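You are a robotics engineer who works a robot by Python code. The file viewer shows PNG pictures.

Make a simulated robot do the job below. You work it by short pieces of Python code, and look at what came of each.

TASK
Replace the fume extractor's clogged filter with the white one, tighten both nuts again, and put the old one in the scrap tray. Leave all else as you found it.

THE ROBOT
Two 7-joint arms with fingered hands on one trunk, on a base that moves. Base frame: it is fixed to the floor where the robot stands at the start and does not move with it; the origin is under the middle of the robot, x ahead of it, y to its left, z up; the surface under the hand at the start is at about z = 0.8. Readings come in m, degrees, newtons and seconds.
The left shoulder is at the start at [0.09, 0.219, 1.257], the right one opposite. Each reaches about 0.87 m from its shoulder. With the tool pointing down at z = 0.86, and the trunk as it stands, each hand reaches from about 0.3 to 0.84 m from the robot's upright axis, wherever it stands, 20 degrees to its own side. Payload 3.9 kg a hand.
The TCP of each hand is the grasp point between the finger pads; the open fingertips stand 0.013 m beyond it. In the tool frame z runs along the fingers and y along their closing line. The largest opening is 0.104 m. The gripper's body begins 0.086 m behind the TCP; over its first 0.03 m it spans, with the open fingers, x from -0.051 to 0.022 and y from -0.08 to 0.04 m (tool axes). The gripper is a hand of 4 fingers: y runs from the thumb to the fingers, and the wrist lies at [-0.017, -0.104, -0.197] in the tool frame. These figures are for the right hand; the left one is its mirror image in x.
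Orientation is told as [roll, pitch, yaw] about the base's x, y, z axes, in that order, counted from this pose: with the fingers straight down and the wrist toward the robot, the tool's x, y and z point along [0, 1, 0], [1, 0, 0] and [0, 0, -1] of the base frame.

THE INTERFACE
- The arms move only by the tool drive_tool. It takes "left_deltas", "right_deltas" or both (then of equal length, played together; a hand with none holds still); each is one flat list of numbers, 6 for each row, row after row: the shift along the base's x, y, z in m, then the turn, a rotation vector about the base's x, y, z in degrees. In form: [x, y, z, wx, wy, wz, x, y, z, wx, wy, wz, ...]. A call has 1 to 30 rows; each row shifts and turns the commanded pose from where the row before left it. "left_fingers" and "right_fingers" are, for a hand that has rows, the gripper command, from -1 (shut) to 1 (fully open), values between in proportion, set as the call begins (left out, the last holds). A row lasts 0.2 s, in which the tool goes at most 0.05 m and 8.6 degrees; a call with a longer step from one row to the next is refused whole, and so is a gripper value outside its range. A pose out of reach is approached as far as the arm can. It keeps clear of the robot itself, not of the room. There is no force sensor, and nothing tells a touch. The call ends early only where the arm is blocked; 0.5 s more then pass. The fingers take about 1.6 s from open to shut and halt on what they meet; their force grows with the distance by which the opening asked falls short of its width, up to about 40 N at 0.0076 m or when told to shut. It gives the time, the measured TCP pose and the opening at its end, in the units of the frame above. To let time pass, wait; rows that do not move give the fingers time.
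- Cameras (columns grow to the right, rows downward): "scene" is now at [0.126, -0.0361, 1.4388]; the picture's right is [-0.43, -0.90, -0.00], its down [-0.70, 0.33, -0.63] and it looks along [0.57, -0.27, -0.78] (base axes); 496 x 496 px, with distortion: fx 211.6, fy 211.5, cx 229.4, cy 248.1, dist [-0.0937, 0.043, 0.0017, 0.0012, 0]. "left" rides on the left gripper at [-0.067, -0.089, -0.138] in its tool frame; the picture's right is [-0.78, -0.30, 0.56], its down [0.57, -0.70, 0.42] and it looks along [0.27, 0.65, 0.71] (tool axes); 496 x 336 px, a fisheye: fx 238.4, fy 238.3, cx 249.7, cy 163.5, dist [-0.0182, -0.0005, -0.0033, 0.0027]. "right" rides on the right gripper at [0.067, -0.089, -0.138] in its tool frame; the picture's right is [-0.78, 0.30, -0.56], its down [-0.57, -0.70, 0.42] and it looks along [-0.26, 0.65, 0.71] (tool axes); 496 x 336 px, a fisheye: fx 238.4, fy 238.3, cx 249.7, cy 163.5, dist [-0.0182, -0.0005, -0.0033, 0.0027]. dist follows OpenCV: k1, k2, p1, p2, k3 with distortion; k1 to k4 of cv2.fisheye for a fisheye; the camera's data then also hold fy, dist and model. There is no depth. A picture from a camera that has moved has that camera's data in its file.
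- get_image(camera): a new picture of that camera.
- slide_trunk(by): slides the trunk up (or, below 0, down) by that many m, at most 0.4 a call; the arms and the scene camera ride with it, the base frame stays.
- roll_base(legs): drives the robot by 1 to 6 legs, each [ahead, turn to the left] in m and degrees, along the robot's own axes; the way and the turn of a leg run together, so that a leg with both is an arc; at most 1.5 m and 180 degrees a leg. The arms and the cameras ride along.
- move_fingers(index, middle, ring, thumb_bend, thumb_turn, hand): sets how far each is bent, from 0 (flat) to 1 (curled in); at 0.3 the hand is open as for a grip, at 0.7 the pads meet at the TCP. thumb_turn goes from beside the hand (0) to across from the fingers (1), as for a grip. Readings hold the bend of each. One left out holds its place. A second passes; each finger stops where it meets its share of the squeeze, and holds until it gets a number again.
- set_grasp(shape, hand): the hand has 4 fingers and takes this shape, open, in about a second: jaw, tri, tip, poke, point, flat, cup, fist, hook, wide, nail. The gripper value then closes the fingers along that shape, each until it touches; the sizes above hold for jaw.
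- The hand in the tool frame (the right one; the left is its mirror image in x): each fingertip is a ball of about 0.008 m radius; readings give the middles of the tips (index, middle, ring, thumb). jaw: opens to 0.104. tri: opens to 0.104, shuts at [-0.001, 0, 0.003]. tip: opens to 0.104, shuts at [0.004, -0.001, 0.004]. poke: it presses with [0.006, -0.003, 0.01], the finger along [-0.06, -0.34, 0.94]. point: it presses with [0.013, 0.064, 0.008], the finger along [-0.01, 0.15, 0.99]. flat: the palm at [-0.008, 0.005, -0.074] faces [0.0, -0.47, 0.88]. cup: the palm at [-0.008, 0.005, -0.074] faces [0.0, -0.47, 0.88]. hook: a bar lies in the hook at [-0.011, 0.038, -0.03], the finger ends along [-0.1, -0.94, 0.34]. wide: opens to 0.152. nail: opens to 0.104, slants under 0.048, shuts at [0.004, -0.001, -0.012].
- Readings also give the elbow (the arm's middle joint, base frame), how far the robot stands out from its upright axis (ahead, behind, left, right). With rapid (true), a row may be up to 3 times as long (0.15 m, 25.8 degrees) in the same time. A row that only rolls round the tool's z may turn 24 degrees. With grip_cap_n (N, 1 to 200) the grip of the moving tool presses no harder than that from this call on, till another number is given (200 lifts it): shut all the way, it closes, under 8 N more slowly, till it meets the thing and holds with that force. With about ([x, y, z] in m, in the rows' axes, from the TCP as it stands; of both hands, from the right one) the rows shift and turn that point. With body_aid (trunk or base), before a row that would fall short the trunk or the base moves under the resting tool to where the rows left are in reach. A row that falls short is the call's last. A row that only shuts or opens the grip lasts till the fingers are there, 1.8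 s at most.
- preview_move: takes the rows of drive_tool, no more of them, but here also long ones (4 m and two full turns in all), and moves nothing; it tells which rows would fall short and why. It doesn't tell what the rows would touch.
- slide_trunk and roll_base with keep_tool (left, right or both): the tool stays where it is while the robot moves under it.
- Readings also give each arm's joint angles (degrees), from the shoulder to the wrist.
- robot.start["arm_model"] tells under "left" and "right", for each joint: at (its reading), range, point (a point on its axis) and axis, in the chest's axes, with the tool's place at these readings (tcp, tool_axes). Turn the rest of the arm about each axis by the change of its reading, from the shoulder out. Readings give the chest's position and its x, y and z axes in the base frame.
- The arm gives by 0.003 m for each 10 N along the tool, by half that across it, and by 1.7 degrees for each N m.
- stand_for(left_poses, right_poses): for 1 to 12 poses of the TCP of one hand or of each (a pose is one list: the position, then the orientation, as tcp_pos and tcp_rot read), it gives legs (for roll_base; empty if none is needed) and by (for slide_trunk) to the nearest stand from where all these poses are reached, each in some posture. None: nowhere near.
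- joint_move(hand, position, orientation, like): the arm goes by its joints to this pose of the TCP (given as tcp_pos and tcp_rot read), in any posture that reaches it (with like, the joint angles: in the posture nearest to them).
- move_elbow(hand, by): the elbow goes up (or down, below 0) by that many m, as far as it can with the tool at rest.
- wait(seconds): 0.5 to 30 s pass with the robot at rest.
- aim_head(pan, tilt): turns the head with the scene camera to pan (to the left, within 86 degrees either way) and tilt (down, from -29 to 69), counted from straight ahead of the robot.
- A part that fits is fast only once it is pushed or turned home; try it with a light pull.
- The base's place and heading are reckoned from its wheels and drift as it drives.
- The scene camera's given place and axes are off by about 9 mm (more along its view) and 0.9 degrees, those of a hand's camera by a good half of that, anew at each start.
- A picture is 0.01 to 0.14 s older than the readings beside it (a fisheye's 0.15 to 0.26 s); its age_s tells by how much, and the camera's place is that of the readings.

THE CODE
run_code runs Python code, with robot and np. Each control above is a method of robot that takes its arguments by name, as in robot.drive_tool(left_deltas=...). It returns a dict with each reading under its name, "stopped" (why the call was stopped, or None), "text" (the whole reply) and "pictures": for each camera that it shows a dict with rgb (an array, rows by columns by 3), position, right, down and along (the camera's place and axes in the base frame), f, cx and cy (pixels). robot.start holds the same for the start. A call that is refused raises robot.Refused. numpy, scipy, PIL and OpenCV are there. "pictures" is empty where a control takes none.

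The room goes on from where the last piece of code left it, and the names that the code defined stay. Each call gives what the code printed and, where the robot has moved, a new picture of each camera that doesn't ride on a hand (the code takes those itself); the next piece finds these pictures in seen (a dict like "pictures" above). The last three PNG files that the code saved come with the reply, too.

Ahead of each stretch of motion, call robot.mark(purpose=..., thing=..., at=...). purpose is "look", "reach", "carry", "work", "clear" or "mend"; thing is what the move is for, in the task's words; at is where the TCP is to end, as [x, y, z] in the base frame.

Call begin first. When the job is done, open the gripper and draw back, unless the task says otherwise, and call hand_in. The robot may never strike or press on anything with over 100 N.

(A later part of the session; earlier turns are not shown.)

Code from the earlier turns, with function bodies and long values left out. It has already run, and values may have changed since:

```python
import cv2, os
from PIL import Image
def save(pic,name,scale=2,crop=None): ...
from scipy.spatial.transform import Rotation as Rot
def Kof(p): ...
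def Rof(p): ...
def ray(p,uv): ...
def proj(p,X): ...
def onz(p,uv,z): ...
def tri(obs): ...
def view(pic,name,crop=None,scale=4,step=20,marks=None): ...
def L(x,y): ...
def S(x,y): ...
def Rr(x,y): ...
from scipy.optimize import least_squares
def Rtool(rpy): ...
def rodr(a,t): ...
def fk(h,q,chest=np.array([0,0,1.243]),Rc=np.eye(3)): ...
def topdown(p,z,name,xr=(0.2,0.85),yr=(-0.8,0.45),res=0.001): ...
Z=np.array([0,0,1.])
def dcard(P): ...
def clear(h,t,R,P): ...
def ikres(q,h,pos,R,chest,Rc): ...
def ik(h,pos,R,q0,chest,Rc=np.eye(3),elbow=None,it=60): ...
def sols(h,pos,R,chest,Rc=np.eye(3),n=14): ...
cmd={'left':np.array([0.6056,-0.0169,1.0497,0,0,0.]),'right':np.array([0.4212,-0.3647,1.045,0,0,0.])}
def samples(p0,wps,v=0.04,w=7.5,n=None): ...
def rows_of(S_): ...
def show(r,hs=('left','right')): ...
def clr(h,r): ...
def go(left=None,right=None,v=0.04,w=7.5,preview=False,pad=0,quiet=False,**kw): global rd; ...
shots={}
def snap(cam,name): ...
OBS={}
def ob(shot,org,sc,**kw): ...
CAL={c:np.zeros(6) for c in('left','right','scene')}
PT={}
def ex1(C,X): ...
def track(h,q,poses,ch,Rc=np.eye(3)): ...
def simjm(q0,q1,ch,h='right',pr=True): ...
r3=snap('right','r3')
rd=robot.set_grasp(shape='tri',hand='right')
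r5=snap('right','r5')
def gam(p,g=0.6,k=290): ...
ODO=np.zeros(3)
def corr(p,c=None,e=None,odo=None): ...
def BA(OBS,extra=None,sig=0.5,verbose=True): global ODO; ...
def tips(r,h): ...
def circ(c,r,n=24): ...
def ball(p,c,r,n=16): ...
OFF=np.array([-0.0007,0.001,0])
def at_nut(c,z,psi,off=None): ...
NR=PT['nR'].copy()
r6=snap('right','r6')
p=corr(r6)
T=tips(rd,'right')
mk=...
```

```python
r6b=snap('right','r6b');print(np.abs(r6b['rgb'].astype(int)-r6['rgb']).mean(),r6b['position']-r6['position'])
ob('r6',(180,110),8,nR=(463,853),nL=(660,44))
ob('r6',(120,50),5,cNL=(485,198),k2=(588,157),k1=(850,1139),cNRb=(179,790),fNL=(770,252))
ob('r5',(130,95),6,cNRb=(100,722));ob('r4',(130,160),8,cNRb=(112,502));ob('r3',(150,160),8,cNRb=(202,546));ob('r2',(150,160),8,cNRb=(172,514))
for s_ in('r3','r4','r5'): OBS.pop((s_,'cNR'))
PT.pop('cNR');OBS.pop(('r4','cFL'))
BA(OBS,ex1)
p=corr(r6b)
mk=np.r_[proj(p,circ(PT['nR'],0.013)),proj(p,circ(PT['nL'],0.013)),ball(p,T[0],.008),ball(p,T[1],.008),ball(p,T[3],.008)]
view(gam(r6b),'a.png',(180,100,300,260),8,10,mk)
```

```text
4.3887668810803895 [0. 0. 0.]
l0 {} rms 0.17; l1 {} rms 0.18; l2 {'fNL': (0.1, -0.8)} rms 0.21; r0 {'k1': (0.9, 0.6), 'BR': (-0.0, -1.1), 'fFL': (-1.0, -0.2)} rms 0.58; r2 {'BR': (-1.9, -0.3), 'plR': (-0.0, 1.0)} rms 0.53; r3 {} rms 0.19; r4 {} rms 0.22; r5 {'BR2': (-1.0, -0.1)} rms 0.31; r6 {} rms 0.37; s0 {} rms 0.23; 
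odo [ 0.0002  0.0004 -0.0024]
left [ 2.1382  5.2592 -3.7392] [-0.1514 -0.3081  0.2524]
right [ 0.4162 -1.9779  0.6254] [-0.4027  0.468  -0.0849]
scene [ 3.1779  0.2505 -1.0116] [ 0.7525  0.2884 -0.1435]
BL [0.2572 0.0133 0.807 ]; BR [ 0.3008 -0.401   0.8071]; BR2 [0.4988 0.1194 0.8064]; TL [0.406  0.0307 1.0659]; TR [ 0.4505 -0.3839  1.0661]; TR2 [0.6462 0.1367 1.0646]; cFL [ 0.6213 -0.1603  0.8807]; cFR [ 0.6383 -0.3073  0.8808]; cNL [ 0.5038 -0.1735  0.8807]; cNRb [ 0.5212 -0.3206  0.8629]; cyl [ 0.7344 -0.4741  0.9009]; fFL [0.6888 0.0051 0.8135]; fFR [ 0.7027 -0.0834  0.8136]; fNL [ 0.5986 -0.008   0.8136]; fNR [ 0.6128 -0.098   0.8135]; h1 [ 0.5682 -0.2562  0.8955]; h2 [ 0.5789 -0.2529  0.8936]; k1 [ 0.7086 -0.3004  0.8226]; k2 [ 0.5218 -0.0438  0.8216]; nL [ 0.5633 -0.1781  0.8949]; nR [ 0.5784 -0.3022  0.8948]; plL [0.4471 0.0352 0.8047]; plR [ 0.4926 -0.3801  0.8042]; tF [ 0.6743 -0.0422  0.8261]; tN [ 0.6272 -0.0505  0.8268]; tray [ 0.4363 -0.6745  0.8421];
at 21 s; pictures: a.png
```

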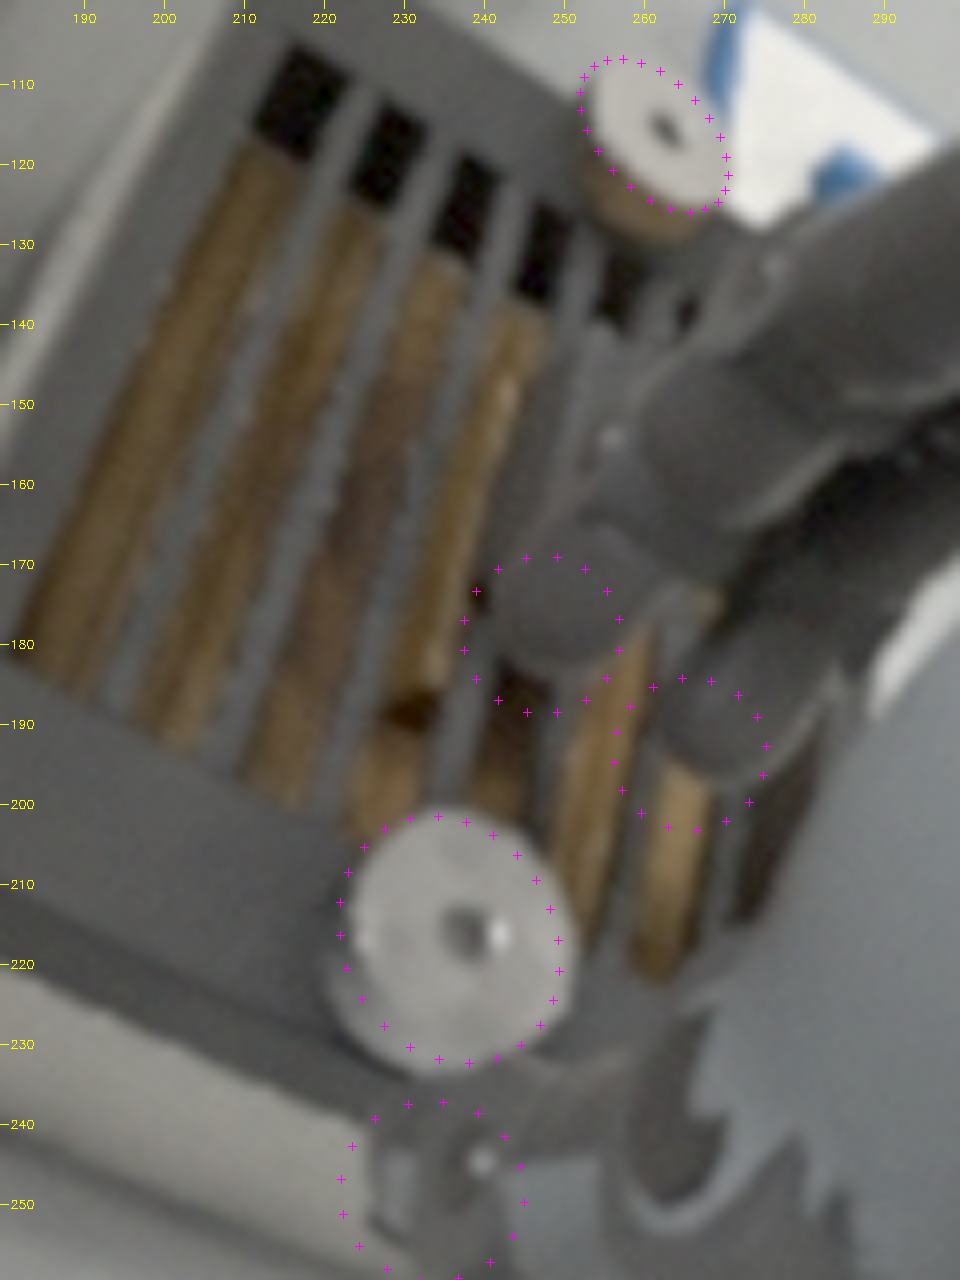

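```python
NR=PT['nR'].copy();NL=PT['nL'].copy()
go(right=[at_nut(NR,0.893,90)],v=0.012)
def grip(h,val,n=1,**kw):
    global rd
    rd=robot.drive_tool(**{h+'_deltas':[0.]*6*n,h+'_fingers':val},**kw);return rd
def nutfit(r,h='right'):
    F=np.array(r[h+'_fingertips'])[[0,1,3]]
    A=2*(F[1:,:2]-F[0,:2]);b=(F[1:,:2]**2).sum(1)-(F[0,:2]**2).sum();c=np.linalg.solve(A,b)
    return c,np.linalg.norm(F[0,:2]-c)-0.008,np.array(r[h+'_tcp_pos'])+Rtool(r[h+'_tcp_rot'])@np.r_[c,F[:,2].mean()]
grip('right',-1);show(rd,['right']);print(rd['right_fingertips'],nutfit(rd))
r7=snap('right','r7');view(gam(r7),'a.png',(190,130,300,260),8,10)
```

```text
t 21.7 stopped None chest [0.0994, 0.0001, 1.2904]
  right [0.5794, -0.3043, 0.8919] [0.1, -0.1, 90.1] w 0.0398 elb [0.3387, -0.4692, 1.3156] q [71.9, 78.3, -118.1, 85.1, -18.6, 46.4, 60.0] clr 0.046
t 23.0 stopped None chest [0.0993, 0.0004, 1.2904]
  right [0.5789, -0.3039, 0.892] [0.1, -0.1, 90.1] w 0.0168 elb [0.3387, -0.4692, 1.3156] q [71.9, 78.4, -118.1, 85.2, -18.6, 46.4, 60.0] clr 0.046
[[0.0079, 0.016, 0.0042], [-0.0116, 0.0148, 0.0021], [-0.0296, -0.0066, -0.0547], [-0.0013, -0.018, 0.0026]] (array([-0.0009,  0.0001]), np.float64(0.01014358952336944), array([ 0.5798, -0.3038,  0.889 ]))
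at 23 s; pictures: scene, a.png
```

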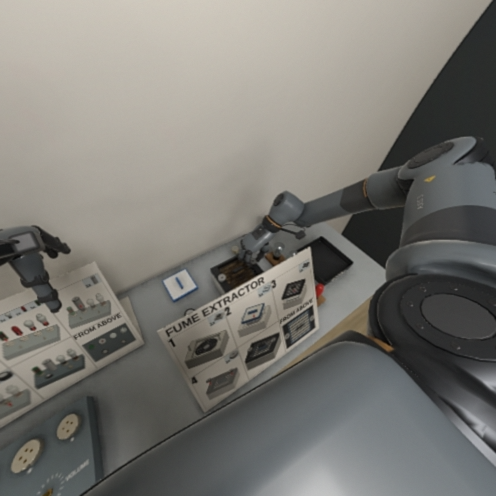

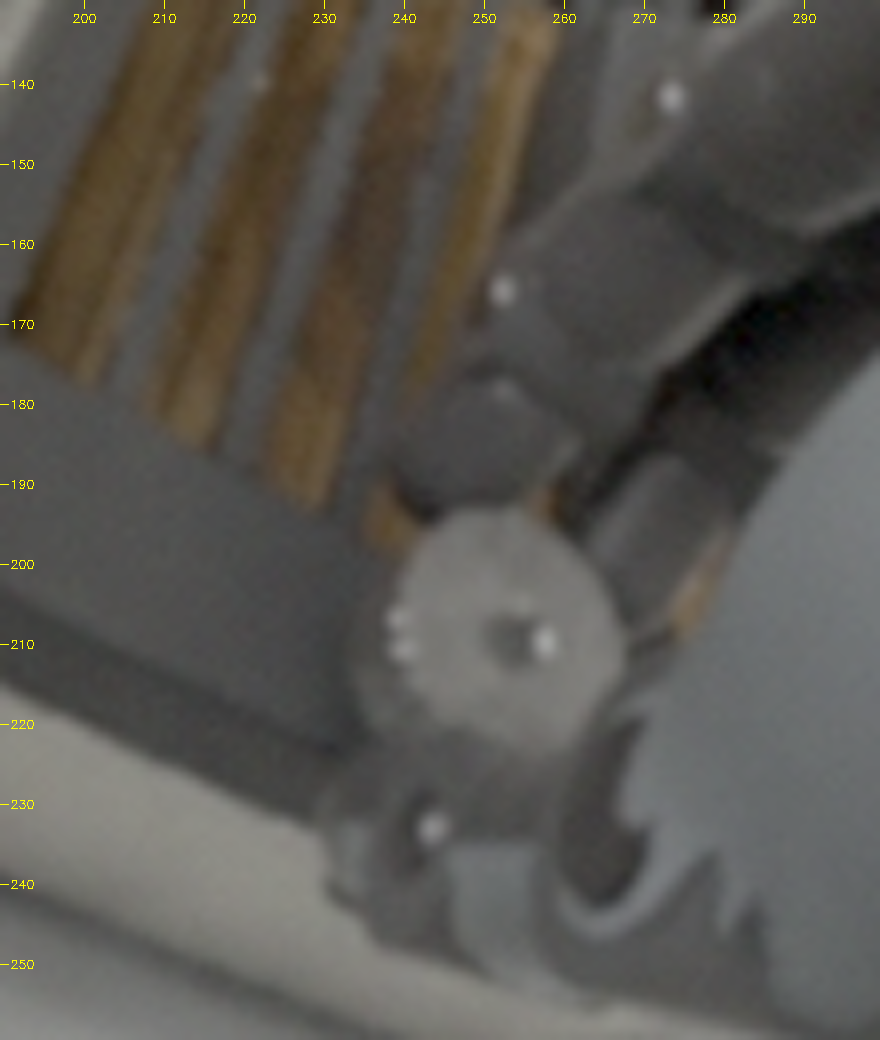

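```python
OFF=np.array([-0.0009,0.0002,0])
def centre(h='right'): return cmd[h][:3]+Rtool(cmd[h][3:])@OFF
def turn(psi1,dz=0,w=8.3,c=None,**kw):
    c=centre() if c is None else c;p0=cmd['right'][5];z0=cmd['right'][2]
    n=max(2,int(abs(psi1-p0)/15))
    return go(right=[at_nut(c,z0+dz*s,p0+(psi1-p0)*s) for s in np.linspace(0,1,n+1)[1:]],w=w,**kw)
CR=centre();print(CR)
robot.mark(purpose='work',thing='right nut: unscrew',at=list(CR))
turn(150,0.0003,w=7);print(rd['right_fingertips'],nutfit(rd))
r8=snap('right','r8');p=corr(r8)
mk=proj(p,np.array([PT[k] for k in('cFL','cFR','cNL','cNRb','nL','nR','k2','plR','h1','h2')]))
view(gam(r8),'a.png',(100,80,330,300),5,10,mk)
```

```text
[ 0.5786 -0.303   0.893 ]
t 25.7 stopped None chest [0.0991, 0.0003, 1.2875]
  right [0.5794, -0.3043, 0.8928] [0.1, -0.2, 150.0] w 0.0127 elb [0.4136, -0.4092, 1.2972] q [77.9, 60.0, -120.9, 65.3, -37.1, 78.5, 26.6] clr 0.115
[[0.0079, 0.016, 0.0042], [-0.0116, 0.0148, 0.0021], [-0.0303, -0.0027, -0.0644], [0.0001, -0.0166, 0.0033]] (array([-0.001 ,  0.0009]), np.float64(0.009517897635435243), array([ 0.5791, -0.303 ,  0.8896]))
at 26 s; pictures: scene, a.png
```

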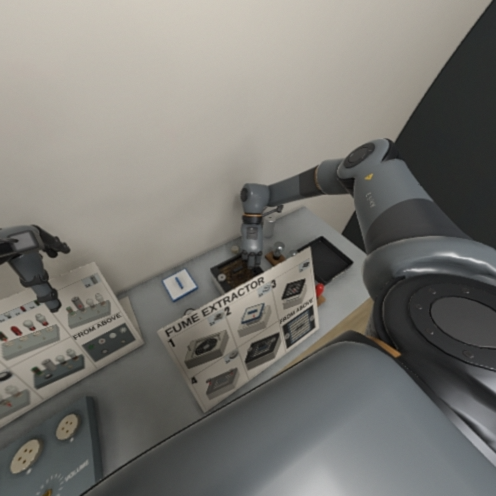

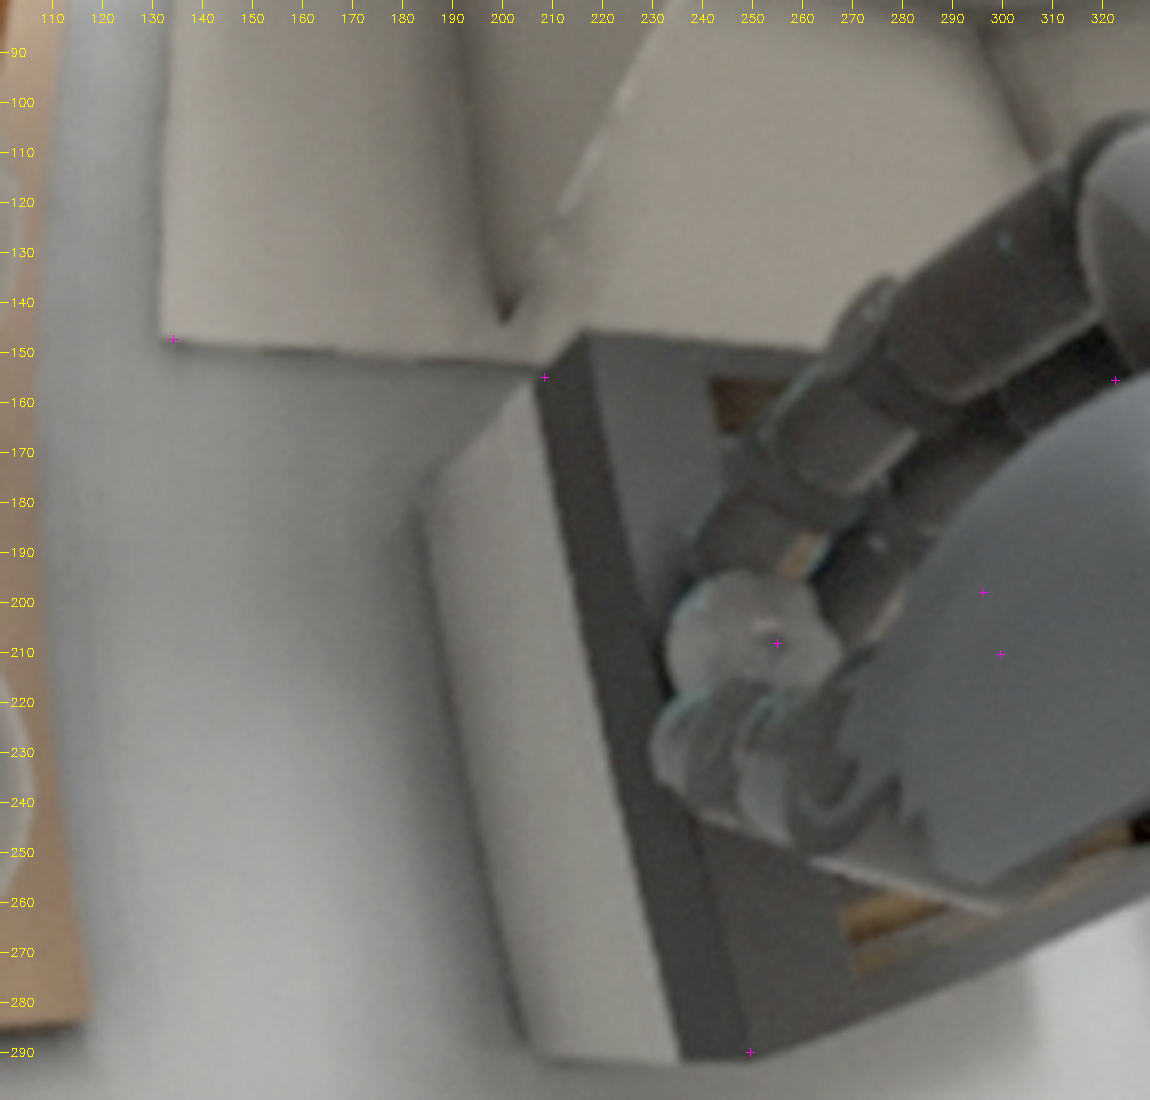

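```python
turn(280,0.0007,c=CR);print(rd['right_fingertips'],rd['right_bend'],nutfit(rd))
r9=snap('right','r9');p=corr(r9)
mk=proj(p,np.array([PT[k] for k in('cFL','cFR','cNL','cNRb','nL','nR','k2','plR','h1','h2')]))
view(gam(r9),'a.png',(100,80,330,330),5,10,mk)
```

```text
t 29.7 stopped None chest [0.1001, 0.0002, 1.2894]
  right [0.5815, -0.3002, 0.8943] [0.1, -0.2, -80.0] w 0.0108 elb [0.4272, -0.382, 1.3536] q [92.8, 57.9, -124.8, 98.8, -109.4, 71.5, -33.5] clr 0.073
[[0.0079, 0.016, 0.0042], [-0.0116, 0.0148, 0.0021], [-0.0303, -0.0027, -0.0644], [0.0001, -0.0166, 0.0033]] [0.64, 0.65, 1.0, 0.63, 1.0] (array([-0.001 ,  0.0009]), np.float64(0.009517897635435243), array([ 0.5807, -0.3012,  0.8911]))
at 30 s; pictures: scene, a.png
```

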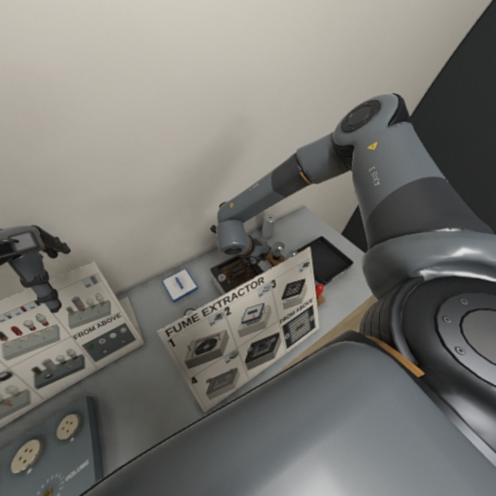

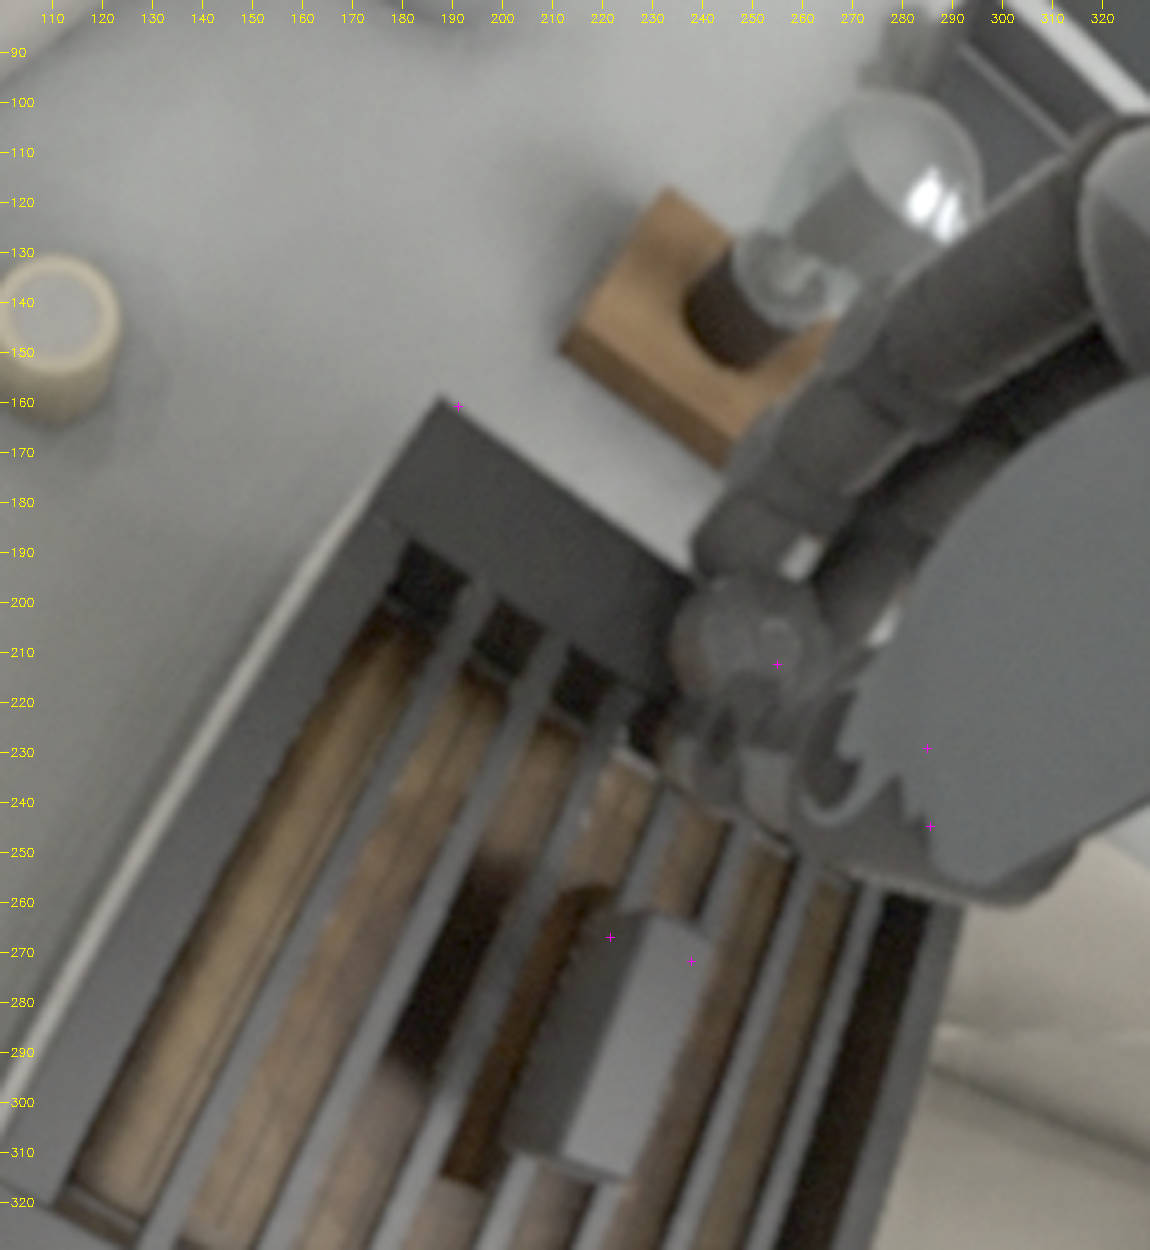

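```python
def back(psi1,target,fing=None,w=15):
    # pure roll about the tool's z; the small shift to `target` (TCP xyz) goes into the slow first and last rows
    global rd
    d=psi1-cmd['right'][5];n=int(np.ceil((abs(d)-16)/w));dp=np.array(target[:3])-cmd['right'][:3];s=np.sign(d)
    rows=list(dp/2)+[0,0,8*s]+[0,0,0,0,0,(d-16*s)/n]*n+list(dp/2)+[0,0,8*s]
    rd=robot.drive_tool(right_deltas=[float(x) for x in rows],**({} if fing is None else {'right_fingers':fing}))
    cmd['right']=np.array(list(target[:3])+[0,0,psi1],float)
    if rd['stopped']: print(rd['text'])
    return rd
grip('right',-0.22);show(rd,['right']);print(rd['right_fingertips'])
r10=snap('right','r10')
OFF=np.array([-0.0012,0.0014,0]);CR=np.array([0.5795,-0.3017,0.893])
back(90,at_nut(CR,0.8935,90));show(rd,['right'])
r11=snap('right','r11')
def side(ps,name,crop,sc=8,g=0.6):
    ims=[cv2.resize(np.ascontiguousarray(gam(p,g)['rgb'][crop[1]:crop[3],crop[0]:crop[2]]),None,fx=sc,fy=sc,interpolation=cv2.INTER_CUBIC) for p in ps]
    Image.fromarray(np.concatenate(ims,1)).save(name)
side([r7,r10,r11],'a.png',(220,175,285,250))
view(gam(r10),'b.png',(70,100,330,336),5,10)
```

```text
t 31.1 stopped None chest [0.1001, 0.0001, 1.2895]
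  right [0.5802, -0.303, 0.8923] [0.1, -0.2, -80.1] w 0.0413 elb [0.4258, -0.3799, 1.356] q [92.8, 58.1, -124.8, 98.8, -109.4, 71.5, -33.5] clr 0.073
[[0.0096, 0.0279, 0.0041], [-0.0114, 0.0283, 0.0035], [-0.0302, -0.0072, -0.0543], [-0.0001, -0.0294, 0.0018]]
t 34.4 stopped None chest [0.0988, 0.0008, 1.2889]
  right [0.5798, -0.3025, 0.8926] [0.0, 0.2, 90.1] w 0.041 elb [0.3237, -0.4776, 1.296] q [61.4, 79.3, -102.8, 83.4, -28.8, 49.3, 66.5] clr 0.047
at 34 s; pictures: scene, a.png, b.png
```

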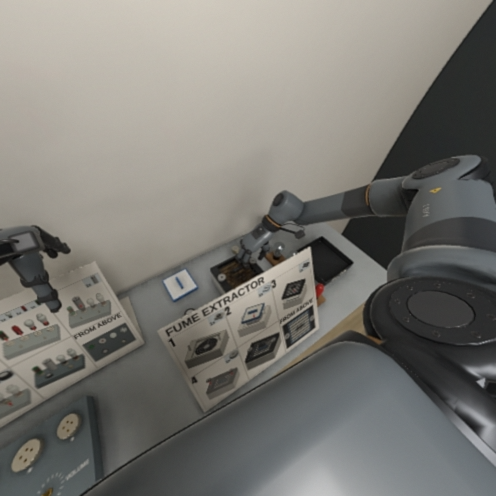

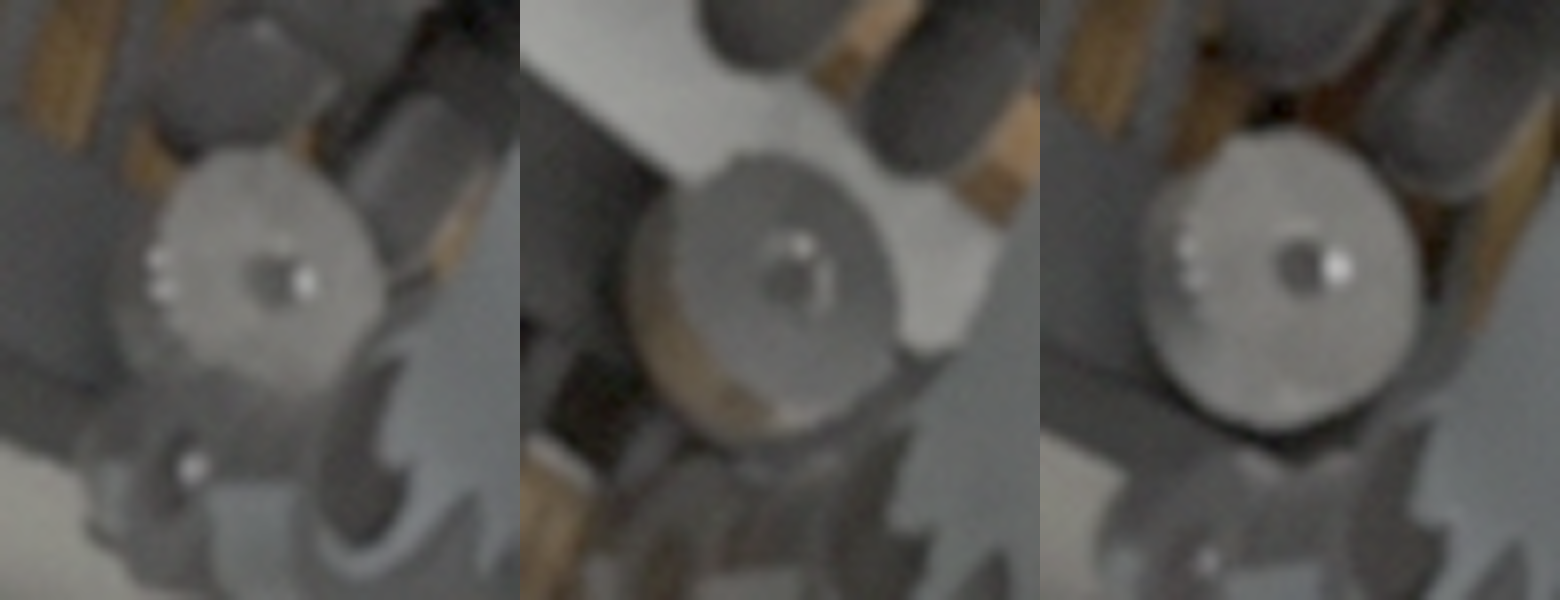

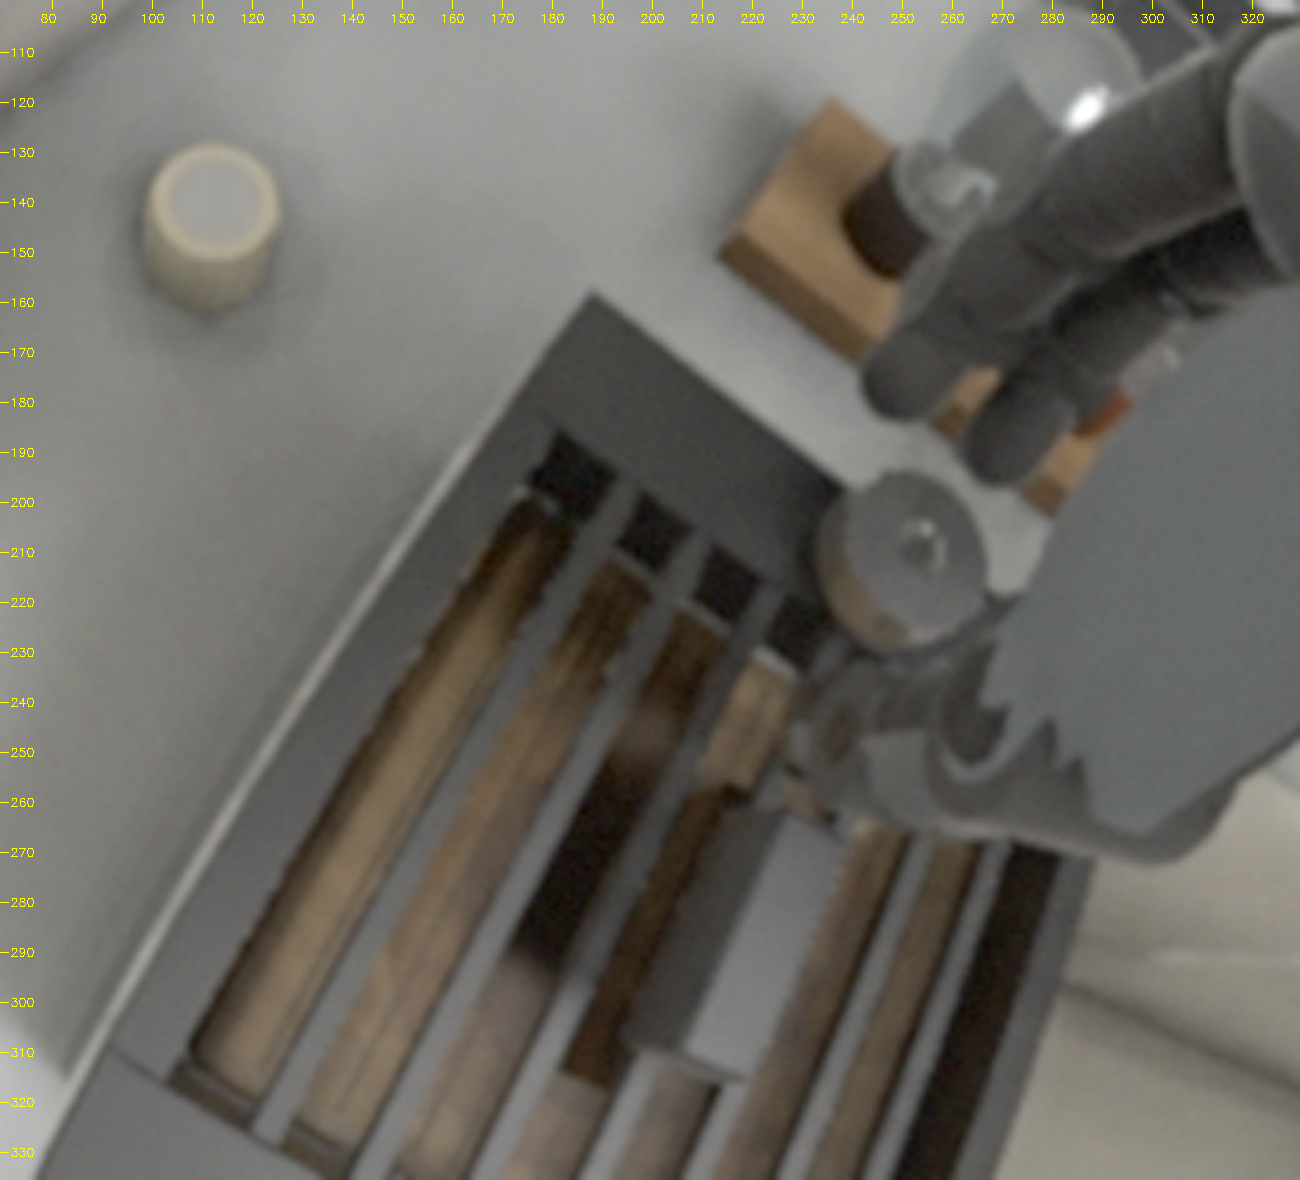

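```python
view(gam(r11),'a.png',(130,40,320,260),6,10)
p=corr(r10)
view(gam(r10),'b.png',(0,0,496,336),3,20,proj(p,np.array([PT[k] for k in('cFL','cFR','nR','k1','cyl','h1','h2')])))
# patch flow between r7 and r11 (same heading)
def shift(a,b,c,r=12):
    A=cv2.cvtColor(a['rgb'],cv2.COLOR_RGB2GRAY).astype(np.float32);B=cv2.cvtColor(b['rgb'],cv2.COLOR_RGB2GRAY).astype(np.float32)
    x,y=int(c[0]),int(c[1]);T_=cv2.resize(A[y-r:y+r,x-r:x+r],None,fx=8,fy=8,interpolation=cv2.INTER_CUBIC);m=7
    S_=cv2.resize(B[y-r-m:y+r+m,x-r-m:x+r+m],None,fx=8,fy=8,interpolation=cv2.INTER_CUBIC)
    R_=cv2.matchTemplate(S_,T_,cv2.TM_CCOEFF_NORMED);_,mx,_,l=cv2.minMaxLoc(R_);return np.array(l)/8-m,round(mx,2)
for k in('k2','cNL','cNRb','nL','plR','plL','BR2'):
    c=proj(corr(r7),PT[k])
    try: print(k,c,shift(r7,r11,c))
    except Exception as e: print(k,c,'x')
```

```text
k2 [244.7173  73.568 ] (array([3.   , 0.875]), 1.0)
cNL [225.0004  77.1405] (array([2.375, 0.125]), 0.98)
cNRb [160.7393 200.5226] (array([-1.125, -2.75 ]), 0.97)
nL [274.0567 105.2665] (array([2.25, 0.5 ]), 0.97)
plR [ 90.4295 252.8517] (array([-4.   , -6.625]), 0.99)
plL [222.8064  40.375 ] (array([4., 1.]), 0.97)
BR2 [255.4786  42.9438] (array([4.625, 2.   ]), 0.96)
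at 34 s; pictures: a.png, b.png
```

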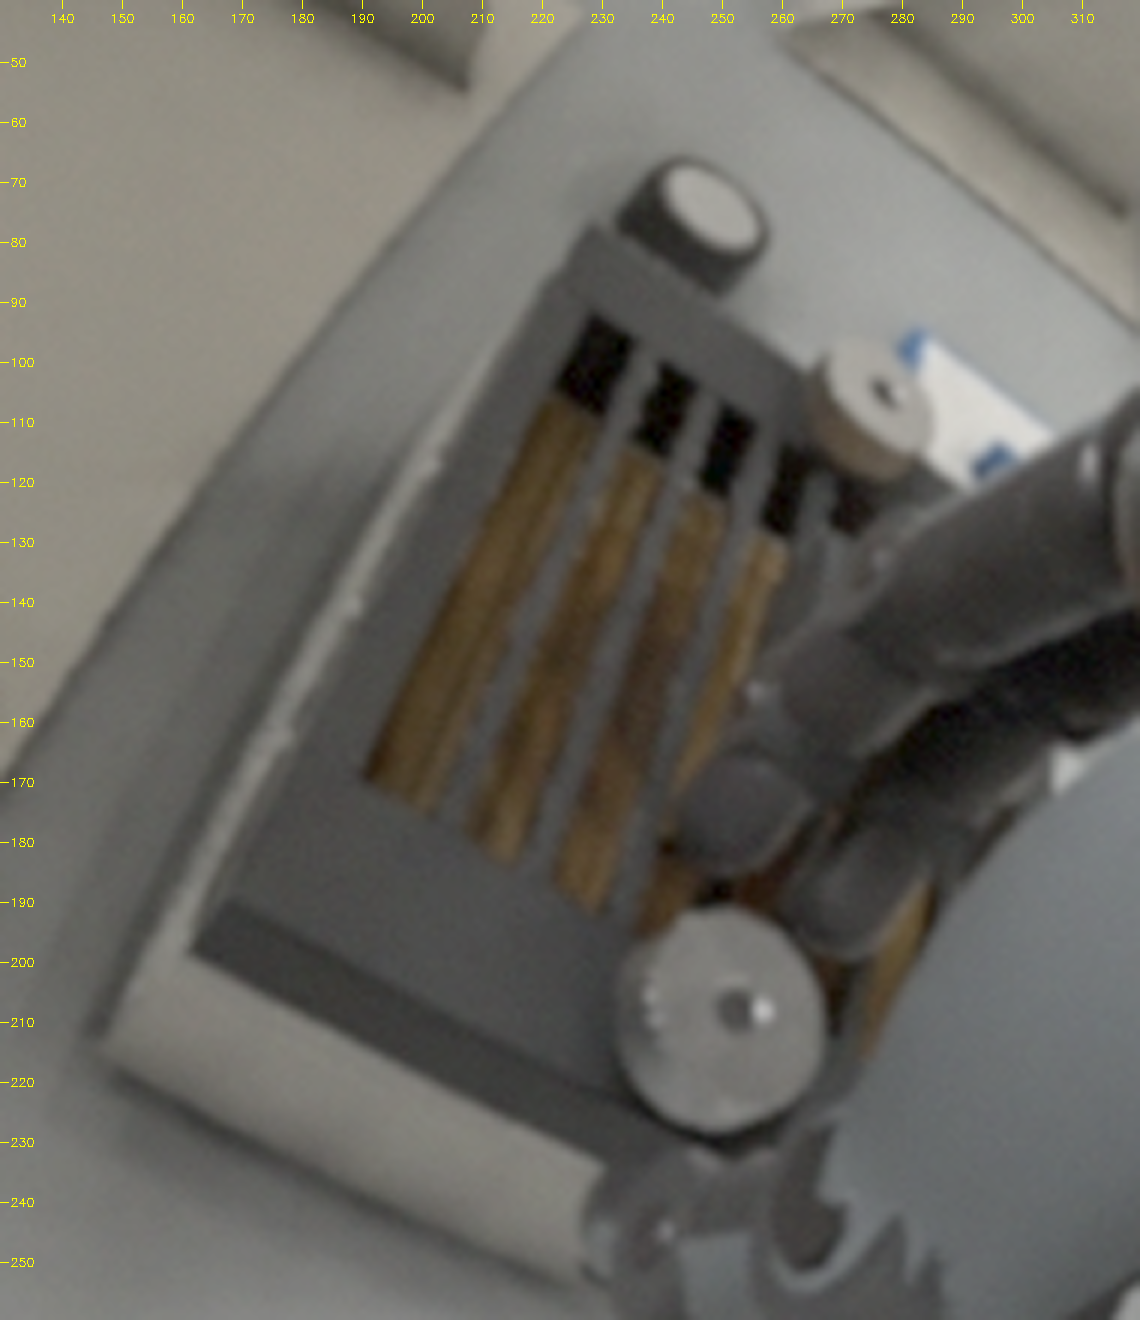

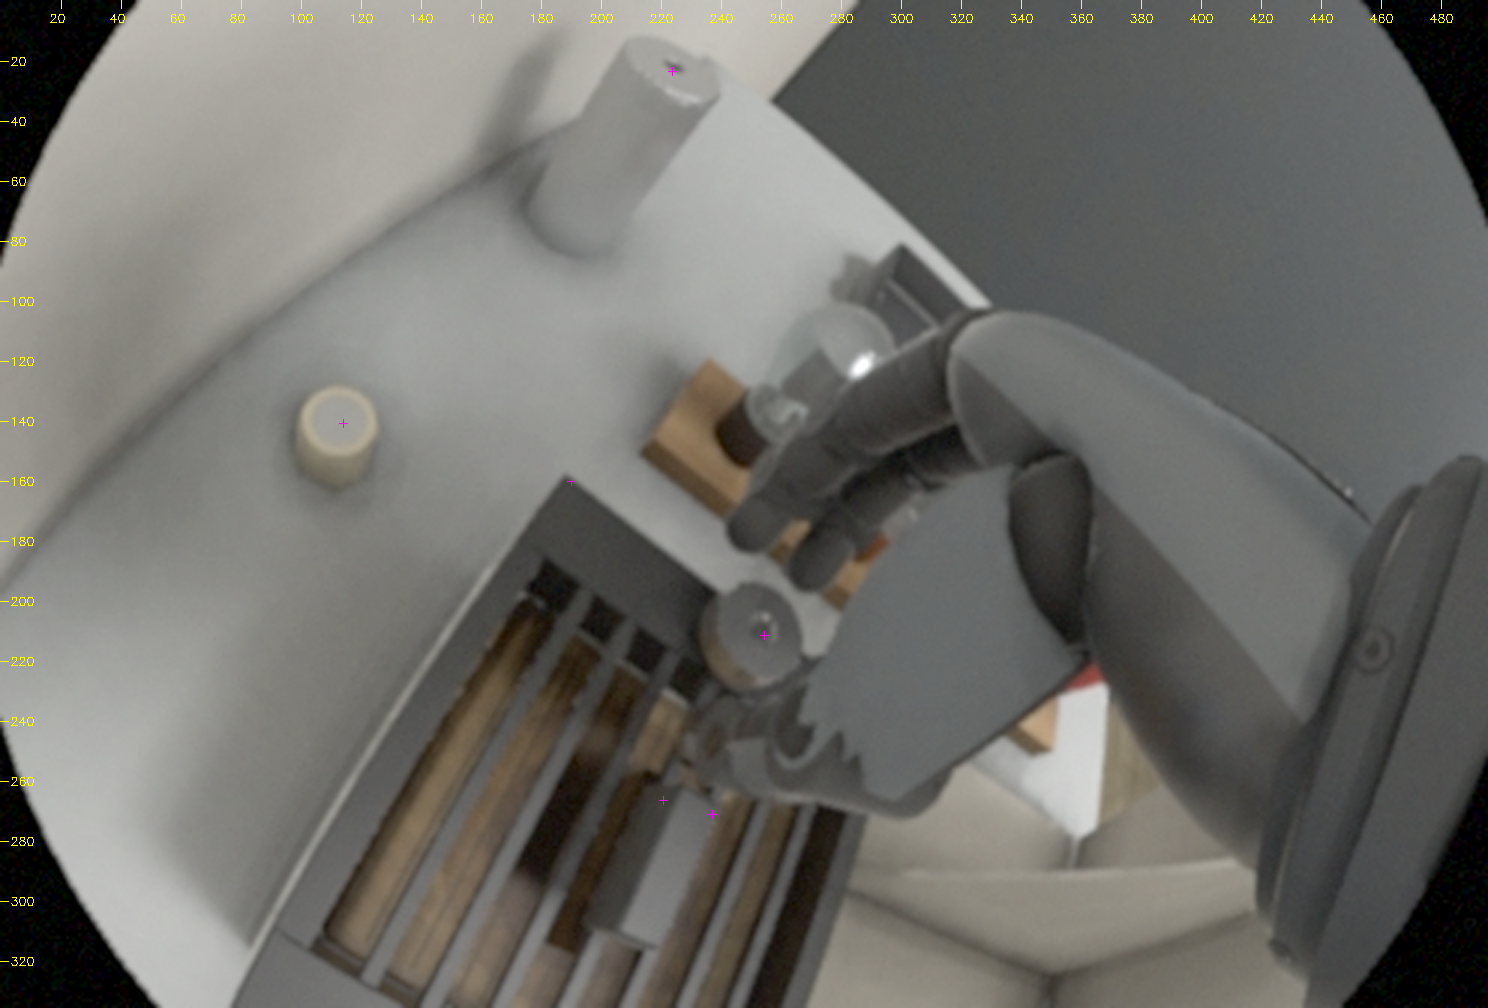

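```python
r11b=snap('right','r11b');print(r11['age_s'],r11b['age_s'],r7['age_s'])
for k in('k2','cNL','cNRb','nL','plR','plL','BR2'):
    c=proj(corr(r7),PT[k]);print(k,shift(r7,r11b,c),proj(corr(r11b),PT[k])-c)
```

```text
0.256 0.256 0.251
k2 (array([3.   , 0.875]), 1.0) [ 0.2724 -1.1973]
cNL (array([2.375, 0.125]), 0.98) [-0.1865 -1.3444]
cNRb (array([-1.125, -2.625]), 0.97) [-1.2639 -1.5112]
nL (array([2.25, 0.5 ]), 0.97) [-0.2034 -1.1553]
plR (array([-4.   , -6.625]), 0.99) [-1.0713 -1.7845]
plL (array([3.875, 1.125]), 0.97) [ 0.4734 -1.2451]
BR2 (array([4.625, 2.   ]), 0.96) [ 0.5944 -1.1253]
at 34 s; pictures: none, as the robot has not moved
```

```python
grip('right',-1,grip_cap_n=15);show(rd,['right']);print(rd['right_fingertips'],nutfit(rd))
r12=snap('right','r12')
turn(280,0.003,c=CR,pad=1);print(rd['right_fingertips'],nutfit(rd),cmd['right'])
r13=snap('right','r13')
side([r12,r10,r13],'a.png',(220,175,285,250))
```

```text
t 36.3 stopped None chest [0.0988, 0.0007, 1.2893]
  right [0.5774, -0.3019, 0.8927] [0.1, 0.0, 90.3] w 0.0166 elb [0.3264, -0.4755, 1.2907] q [61.3, 79.3, -102.8, 83.5, -28.7, 49.2, 66.2] clr 0.047
[[0.007, 0.0138, 0.0037], [-0.0109, 0.0164, 0.0037], [-0.0295, -0.0077, -0.0587], [-0.0005, -0.0179, 0.0018]] (array([-0.0042, -0.0003]), np.float64(0.009990746595481732), array([ 0.5816, -0.3022,  0.8896]))
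t 41.6 stopped None chest [0.1003, 0.0004, 1.2943]
  right [0.5838, -0.2999, 0.8934] [0.0, -0.2, -80.2] w 0.0158 elb [0.426, -0.3775, 1.3532] q [91.2, 57.7, -123.4, 97.8, -110.1, 72.1, -33.5] clr 0.075
[[0.0083, 0.013, 0.0037], [-0.0109, 0.0164, 0.0037], [-0.0292, -0.0039, -0.0629], [-0.0005, -0.0179, 0.0018]] (array([-0.0039, -0.0002]), np.float64(0.010014967058481202), array([ 0.5799, -0.3004,  0.8903])) [  0.5804  -0.3001   0.8965   0.       0.     280.    ]
at 42 s; pictures: scene, a.png
```

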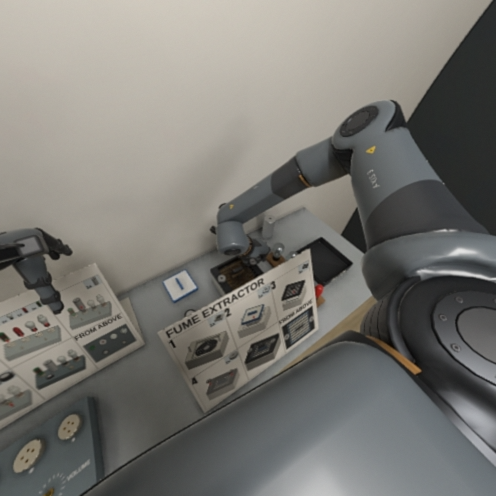

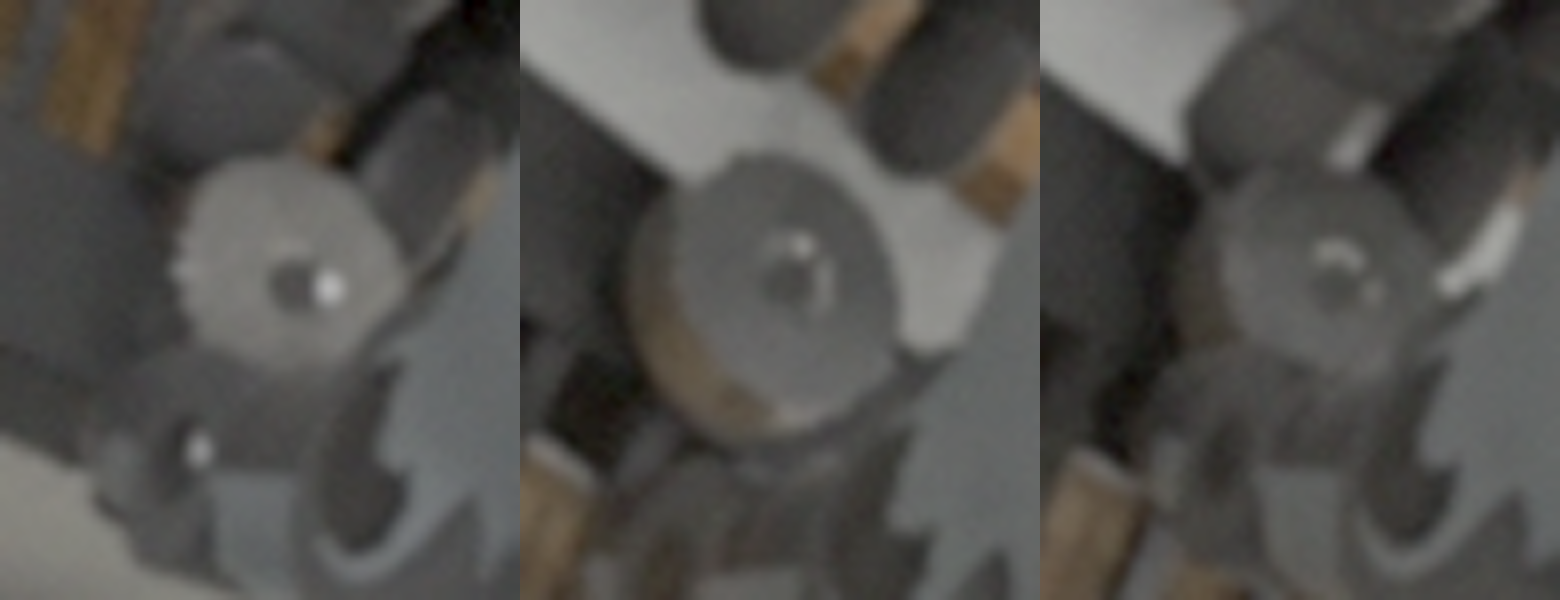

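```python
c_=cmd['right'].copy();c_[0]+=0.0025
go(right=[c_],pad=1);print(cmd['right'],rd['right_fingertips'])
r14=snap('right','r14')
def enh(ps,name,crop,sc=12):
    ims=[]
    for p in ps:
        a=p['rgb'][crop[1]:crop[3],crop[0]:crop[2]].astype(np.float32);lo,hi=np.percentile(a,[2,99]);a=np.clip((a-lo)/(hi-lo),0,1)**0.7*255
        ims.append(cv2.resize(a.astype(np.uint8),None,fx=sc,fy=sc,interpolation=cv2.INTER_CUBIC))
    Image.fromarray(np.concatenate(ims,1)).save(name)
def avg(cam,name,n=6):
    P_=[robot.get_image(camera=cam)['pictures'][cam] for _ in range(n)];p=P_[0];p['rgb']=np.mean([q['rgb'] for q in P_],0).round().astype(np.uint8);p['cam']=cam;p['rd']=rd;shots[name]=p;return p
r14=avg('right','r14')
enh([r10,r13,r14],'a.png',(232,188,276,234))
```

```text
t 42.2 stopped None chest [0.0998, 0.0004, 1.2943]
  right [0.5837, -0.3009, 0.8934] [-0.1, -0.2, -80.2] w 0.0157 elb [0.426, -0.3775, 1.3532] q [91.2, 57.6, -123.3, 97.5, -109.9, 72.0, -33.8] clr 0.076
[  0.5829  -0.3001   0.8965   0.       0.     280.    ] [[0.0083, 0.013, 0.0037], [-0.0109, 0.0164, 0.0037], [-0.0292, -0.0039, -0.0629], [-0.0015, -0.0175, 0.0027]]
at 42 s; pictures: scene, a.png
```

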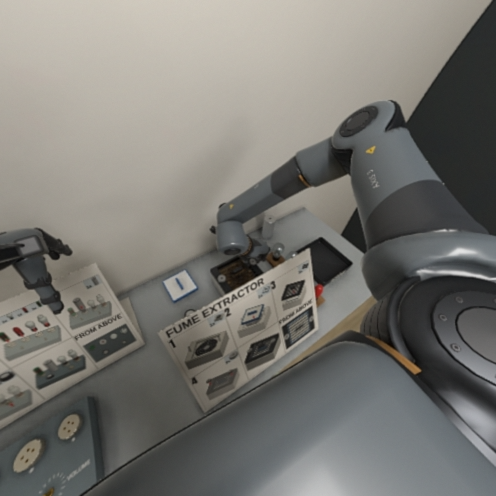

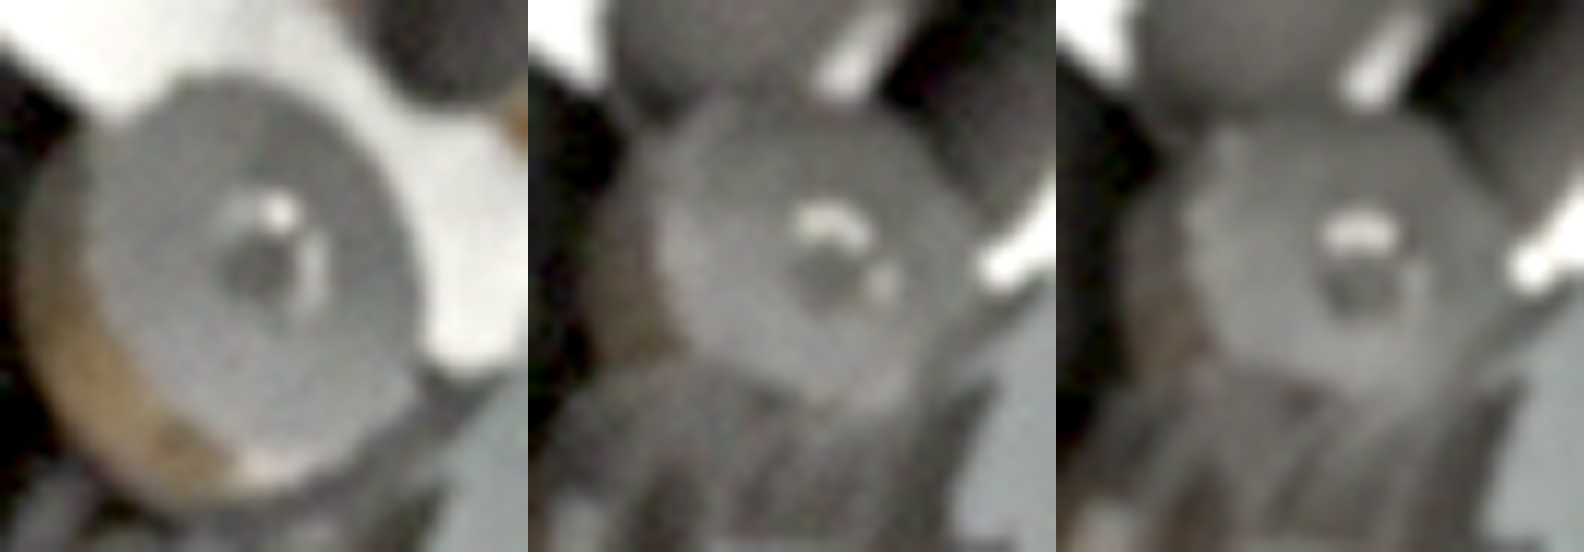

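```python
c_=at_nut(CR,0.8945,280)
go(right=[c_],right_fingers=-0.22,pad=2);r15=avg('right','r15')
def back(psi1,target,fing=None,w=18,pad=1):
    global rd
    d=psi1-cmd['right'][5];n=int(np.ceil((abs(d)-16)/w));dp=np.array(target[:3])-cmd['right'][:3];s=np.sign(d)
    rows=list(dp/2)+[0,0,8*s]+[0,0,0,0,0,(d-16*s)/n]*n+list(dp/2)+[0,0,8*s]+[0]*6*pad
    rd=robot.drive_tool(right_deltas=[float(x) for x in rows],**({} if fing is None else {'right_fingers':fing}))
    cmd['right']=np.array(list(target[:3])+[0,0,psi1],float)
    if rd['stopped']: print(rd['text'])
    return rd
back(90,at_nut(CR,0.8945,90));show(rd,['right']);r16=avg('right','r16')
enh([r10,r15],'a.png',(228,186,274,236),14);enh([r7,r11,r16],'b.png',(228,186,274,236),11)
```

```text
t 43.3 stopped None chest [0.1001, 0.0005, 1.2958]
  right [0.5801, -0.2989, 0.8937] [-0.1, -0.1, -80.1] w 0.0376 elb [0.426, -0.3775, 1.3532] q [91.2, 57.6, -123.4, 98.0, -110.0, 72.0, -33.6] clr 0.075
t 47.0 stopped None chest [0.0992, 0.001, 1.2915]
  right [0.5788, -0.3045, 0.8935] [0.1, 0.1, 90.1] w 0.0411 elb [0.3262, -0.4741, 1.2894] q [59.6, 79.1, -100.8, 82.9, -29.8, 49.6, 66.8] clr 0.047
at 47 s; pictures: scene, a.png, b.png
```

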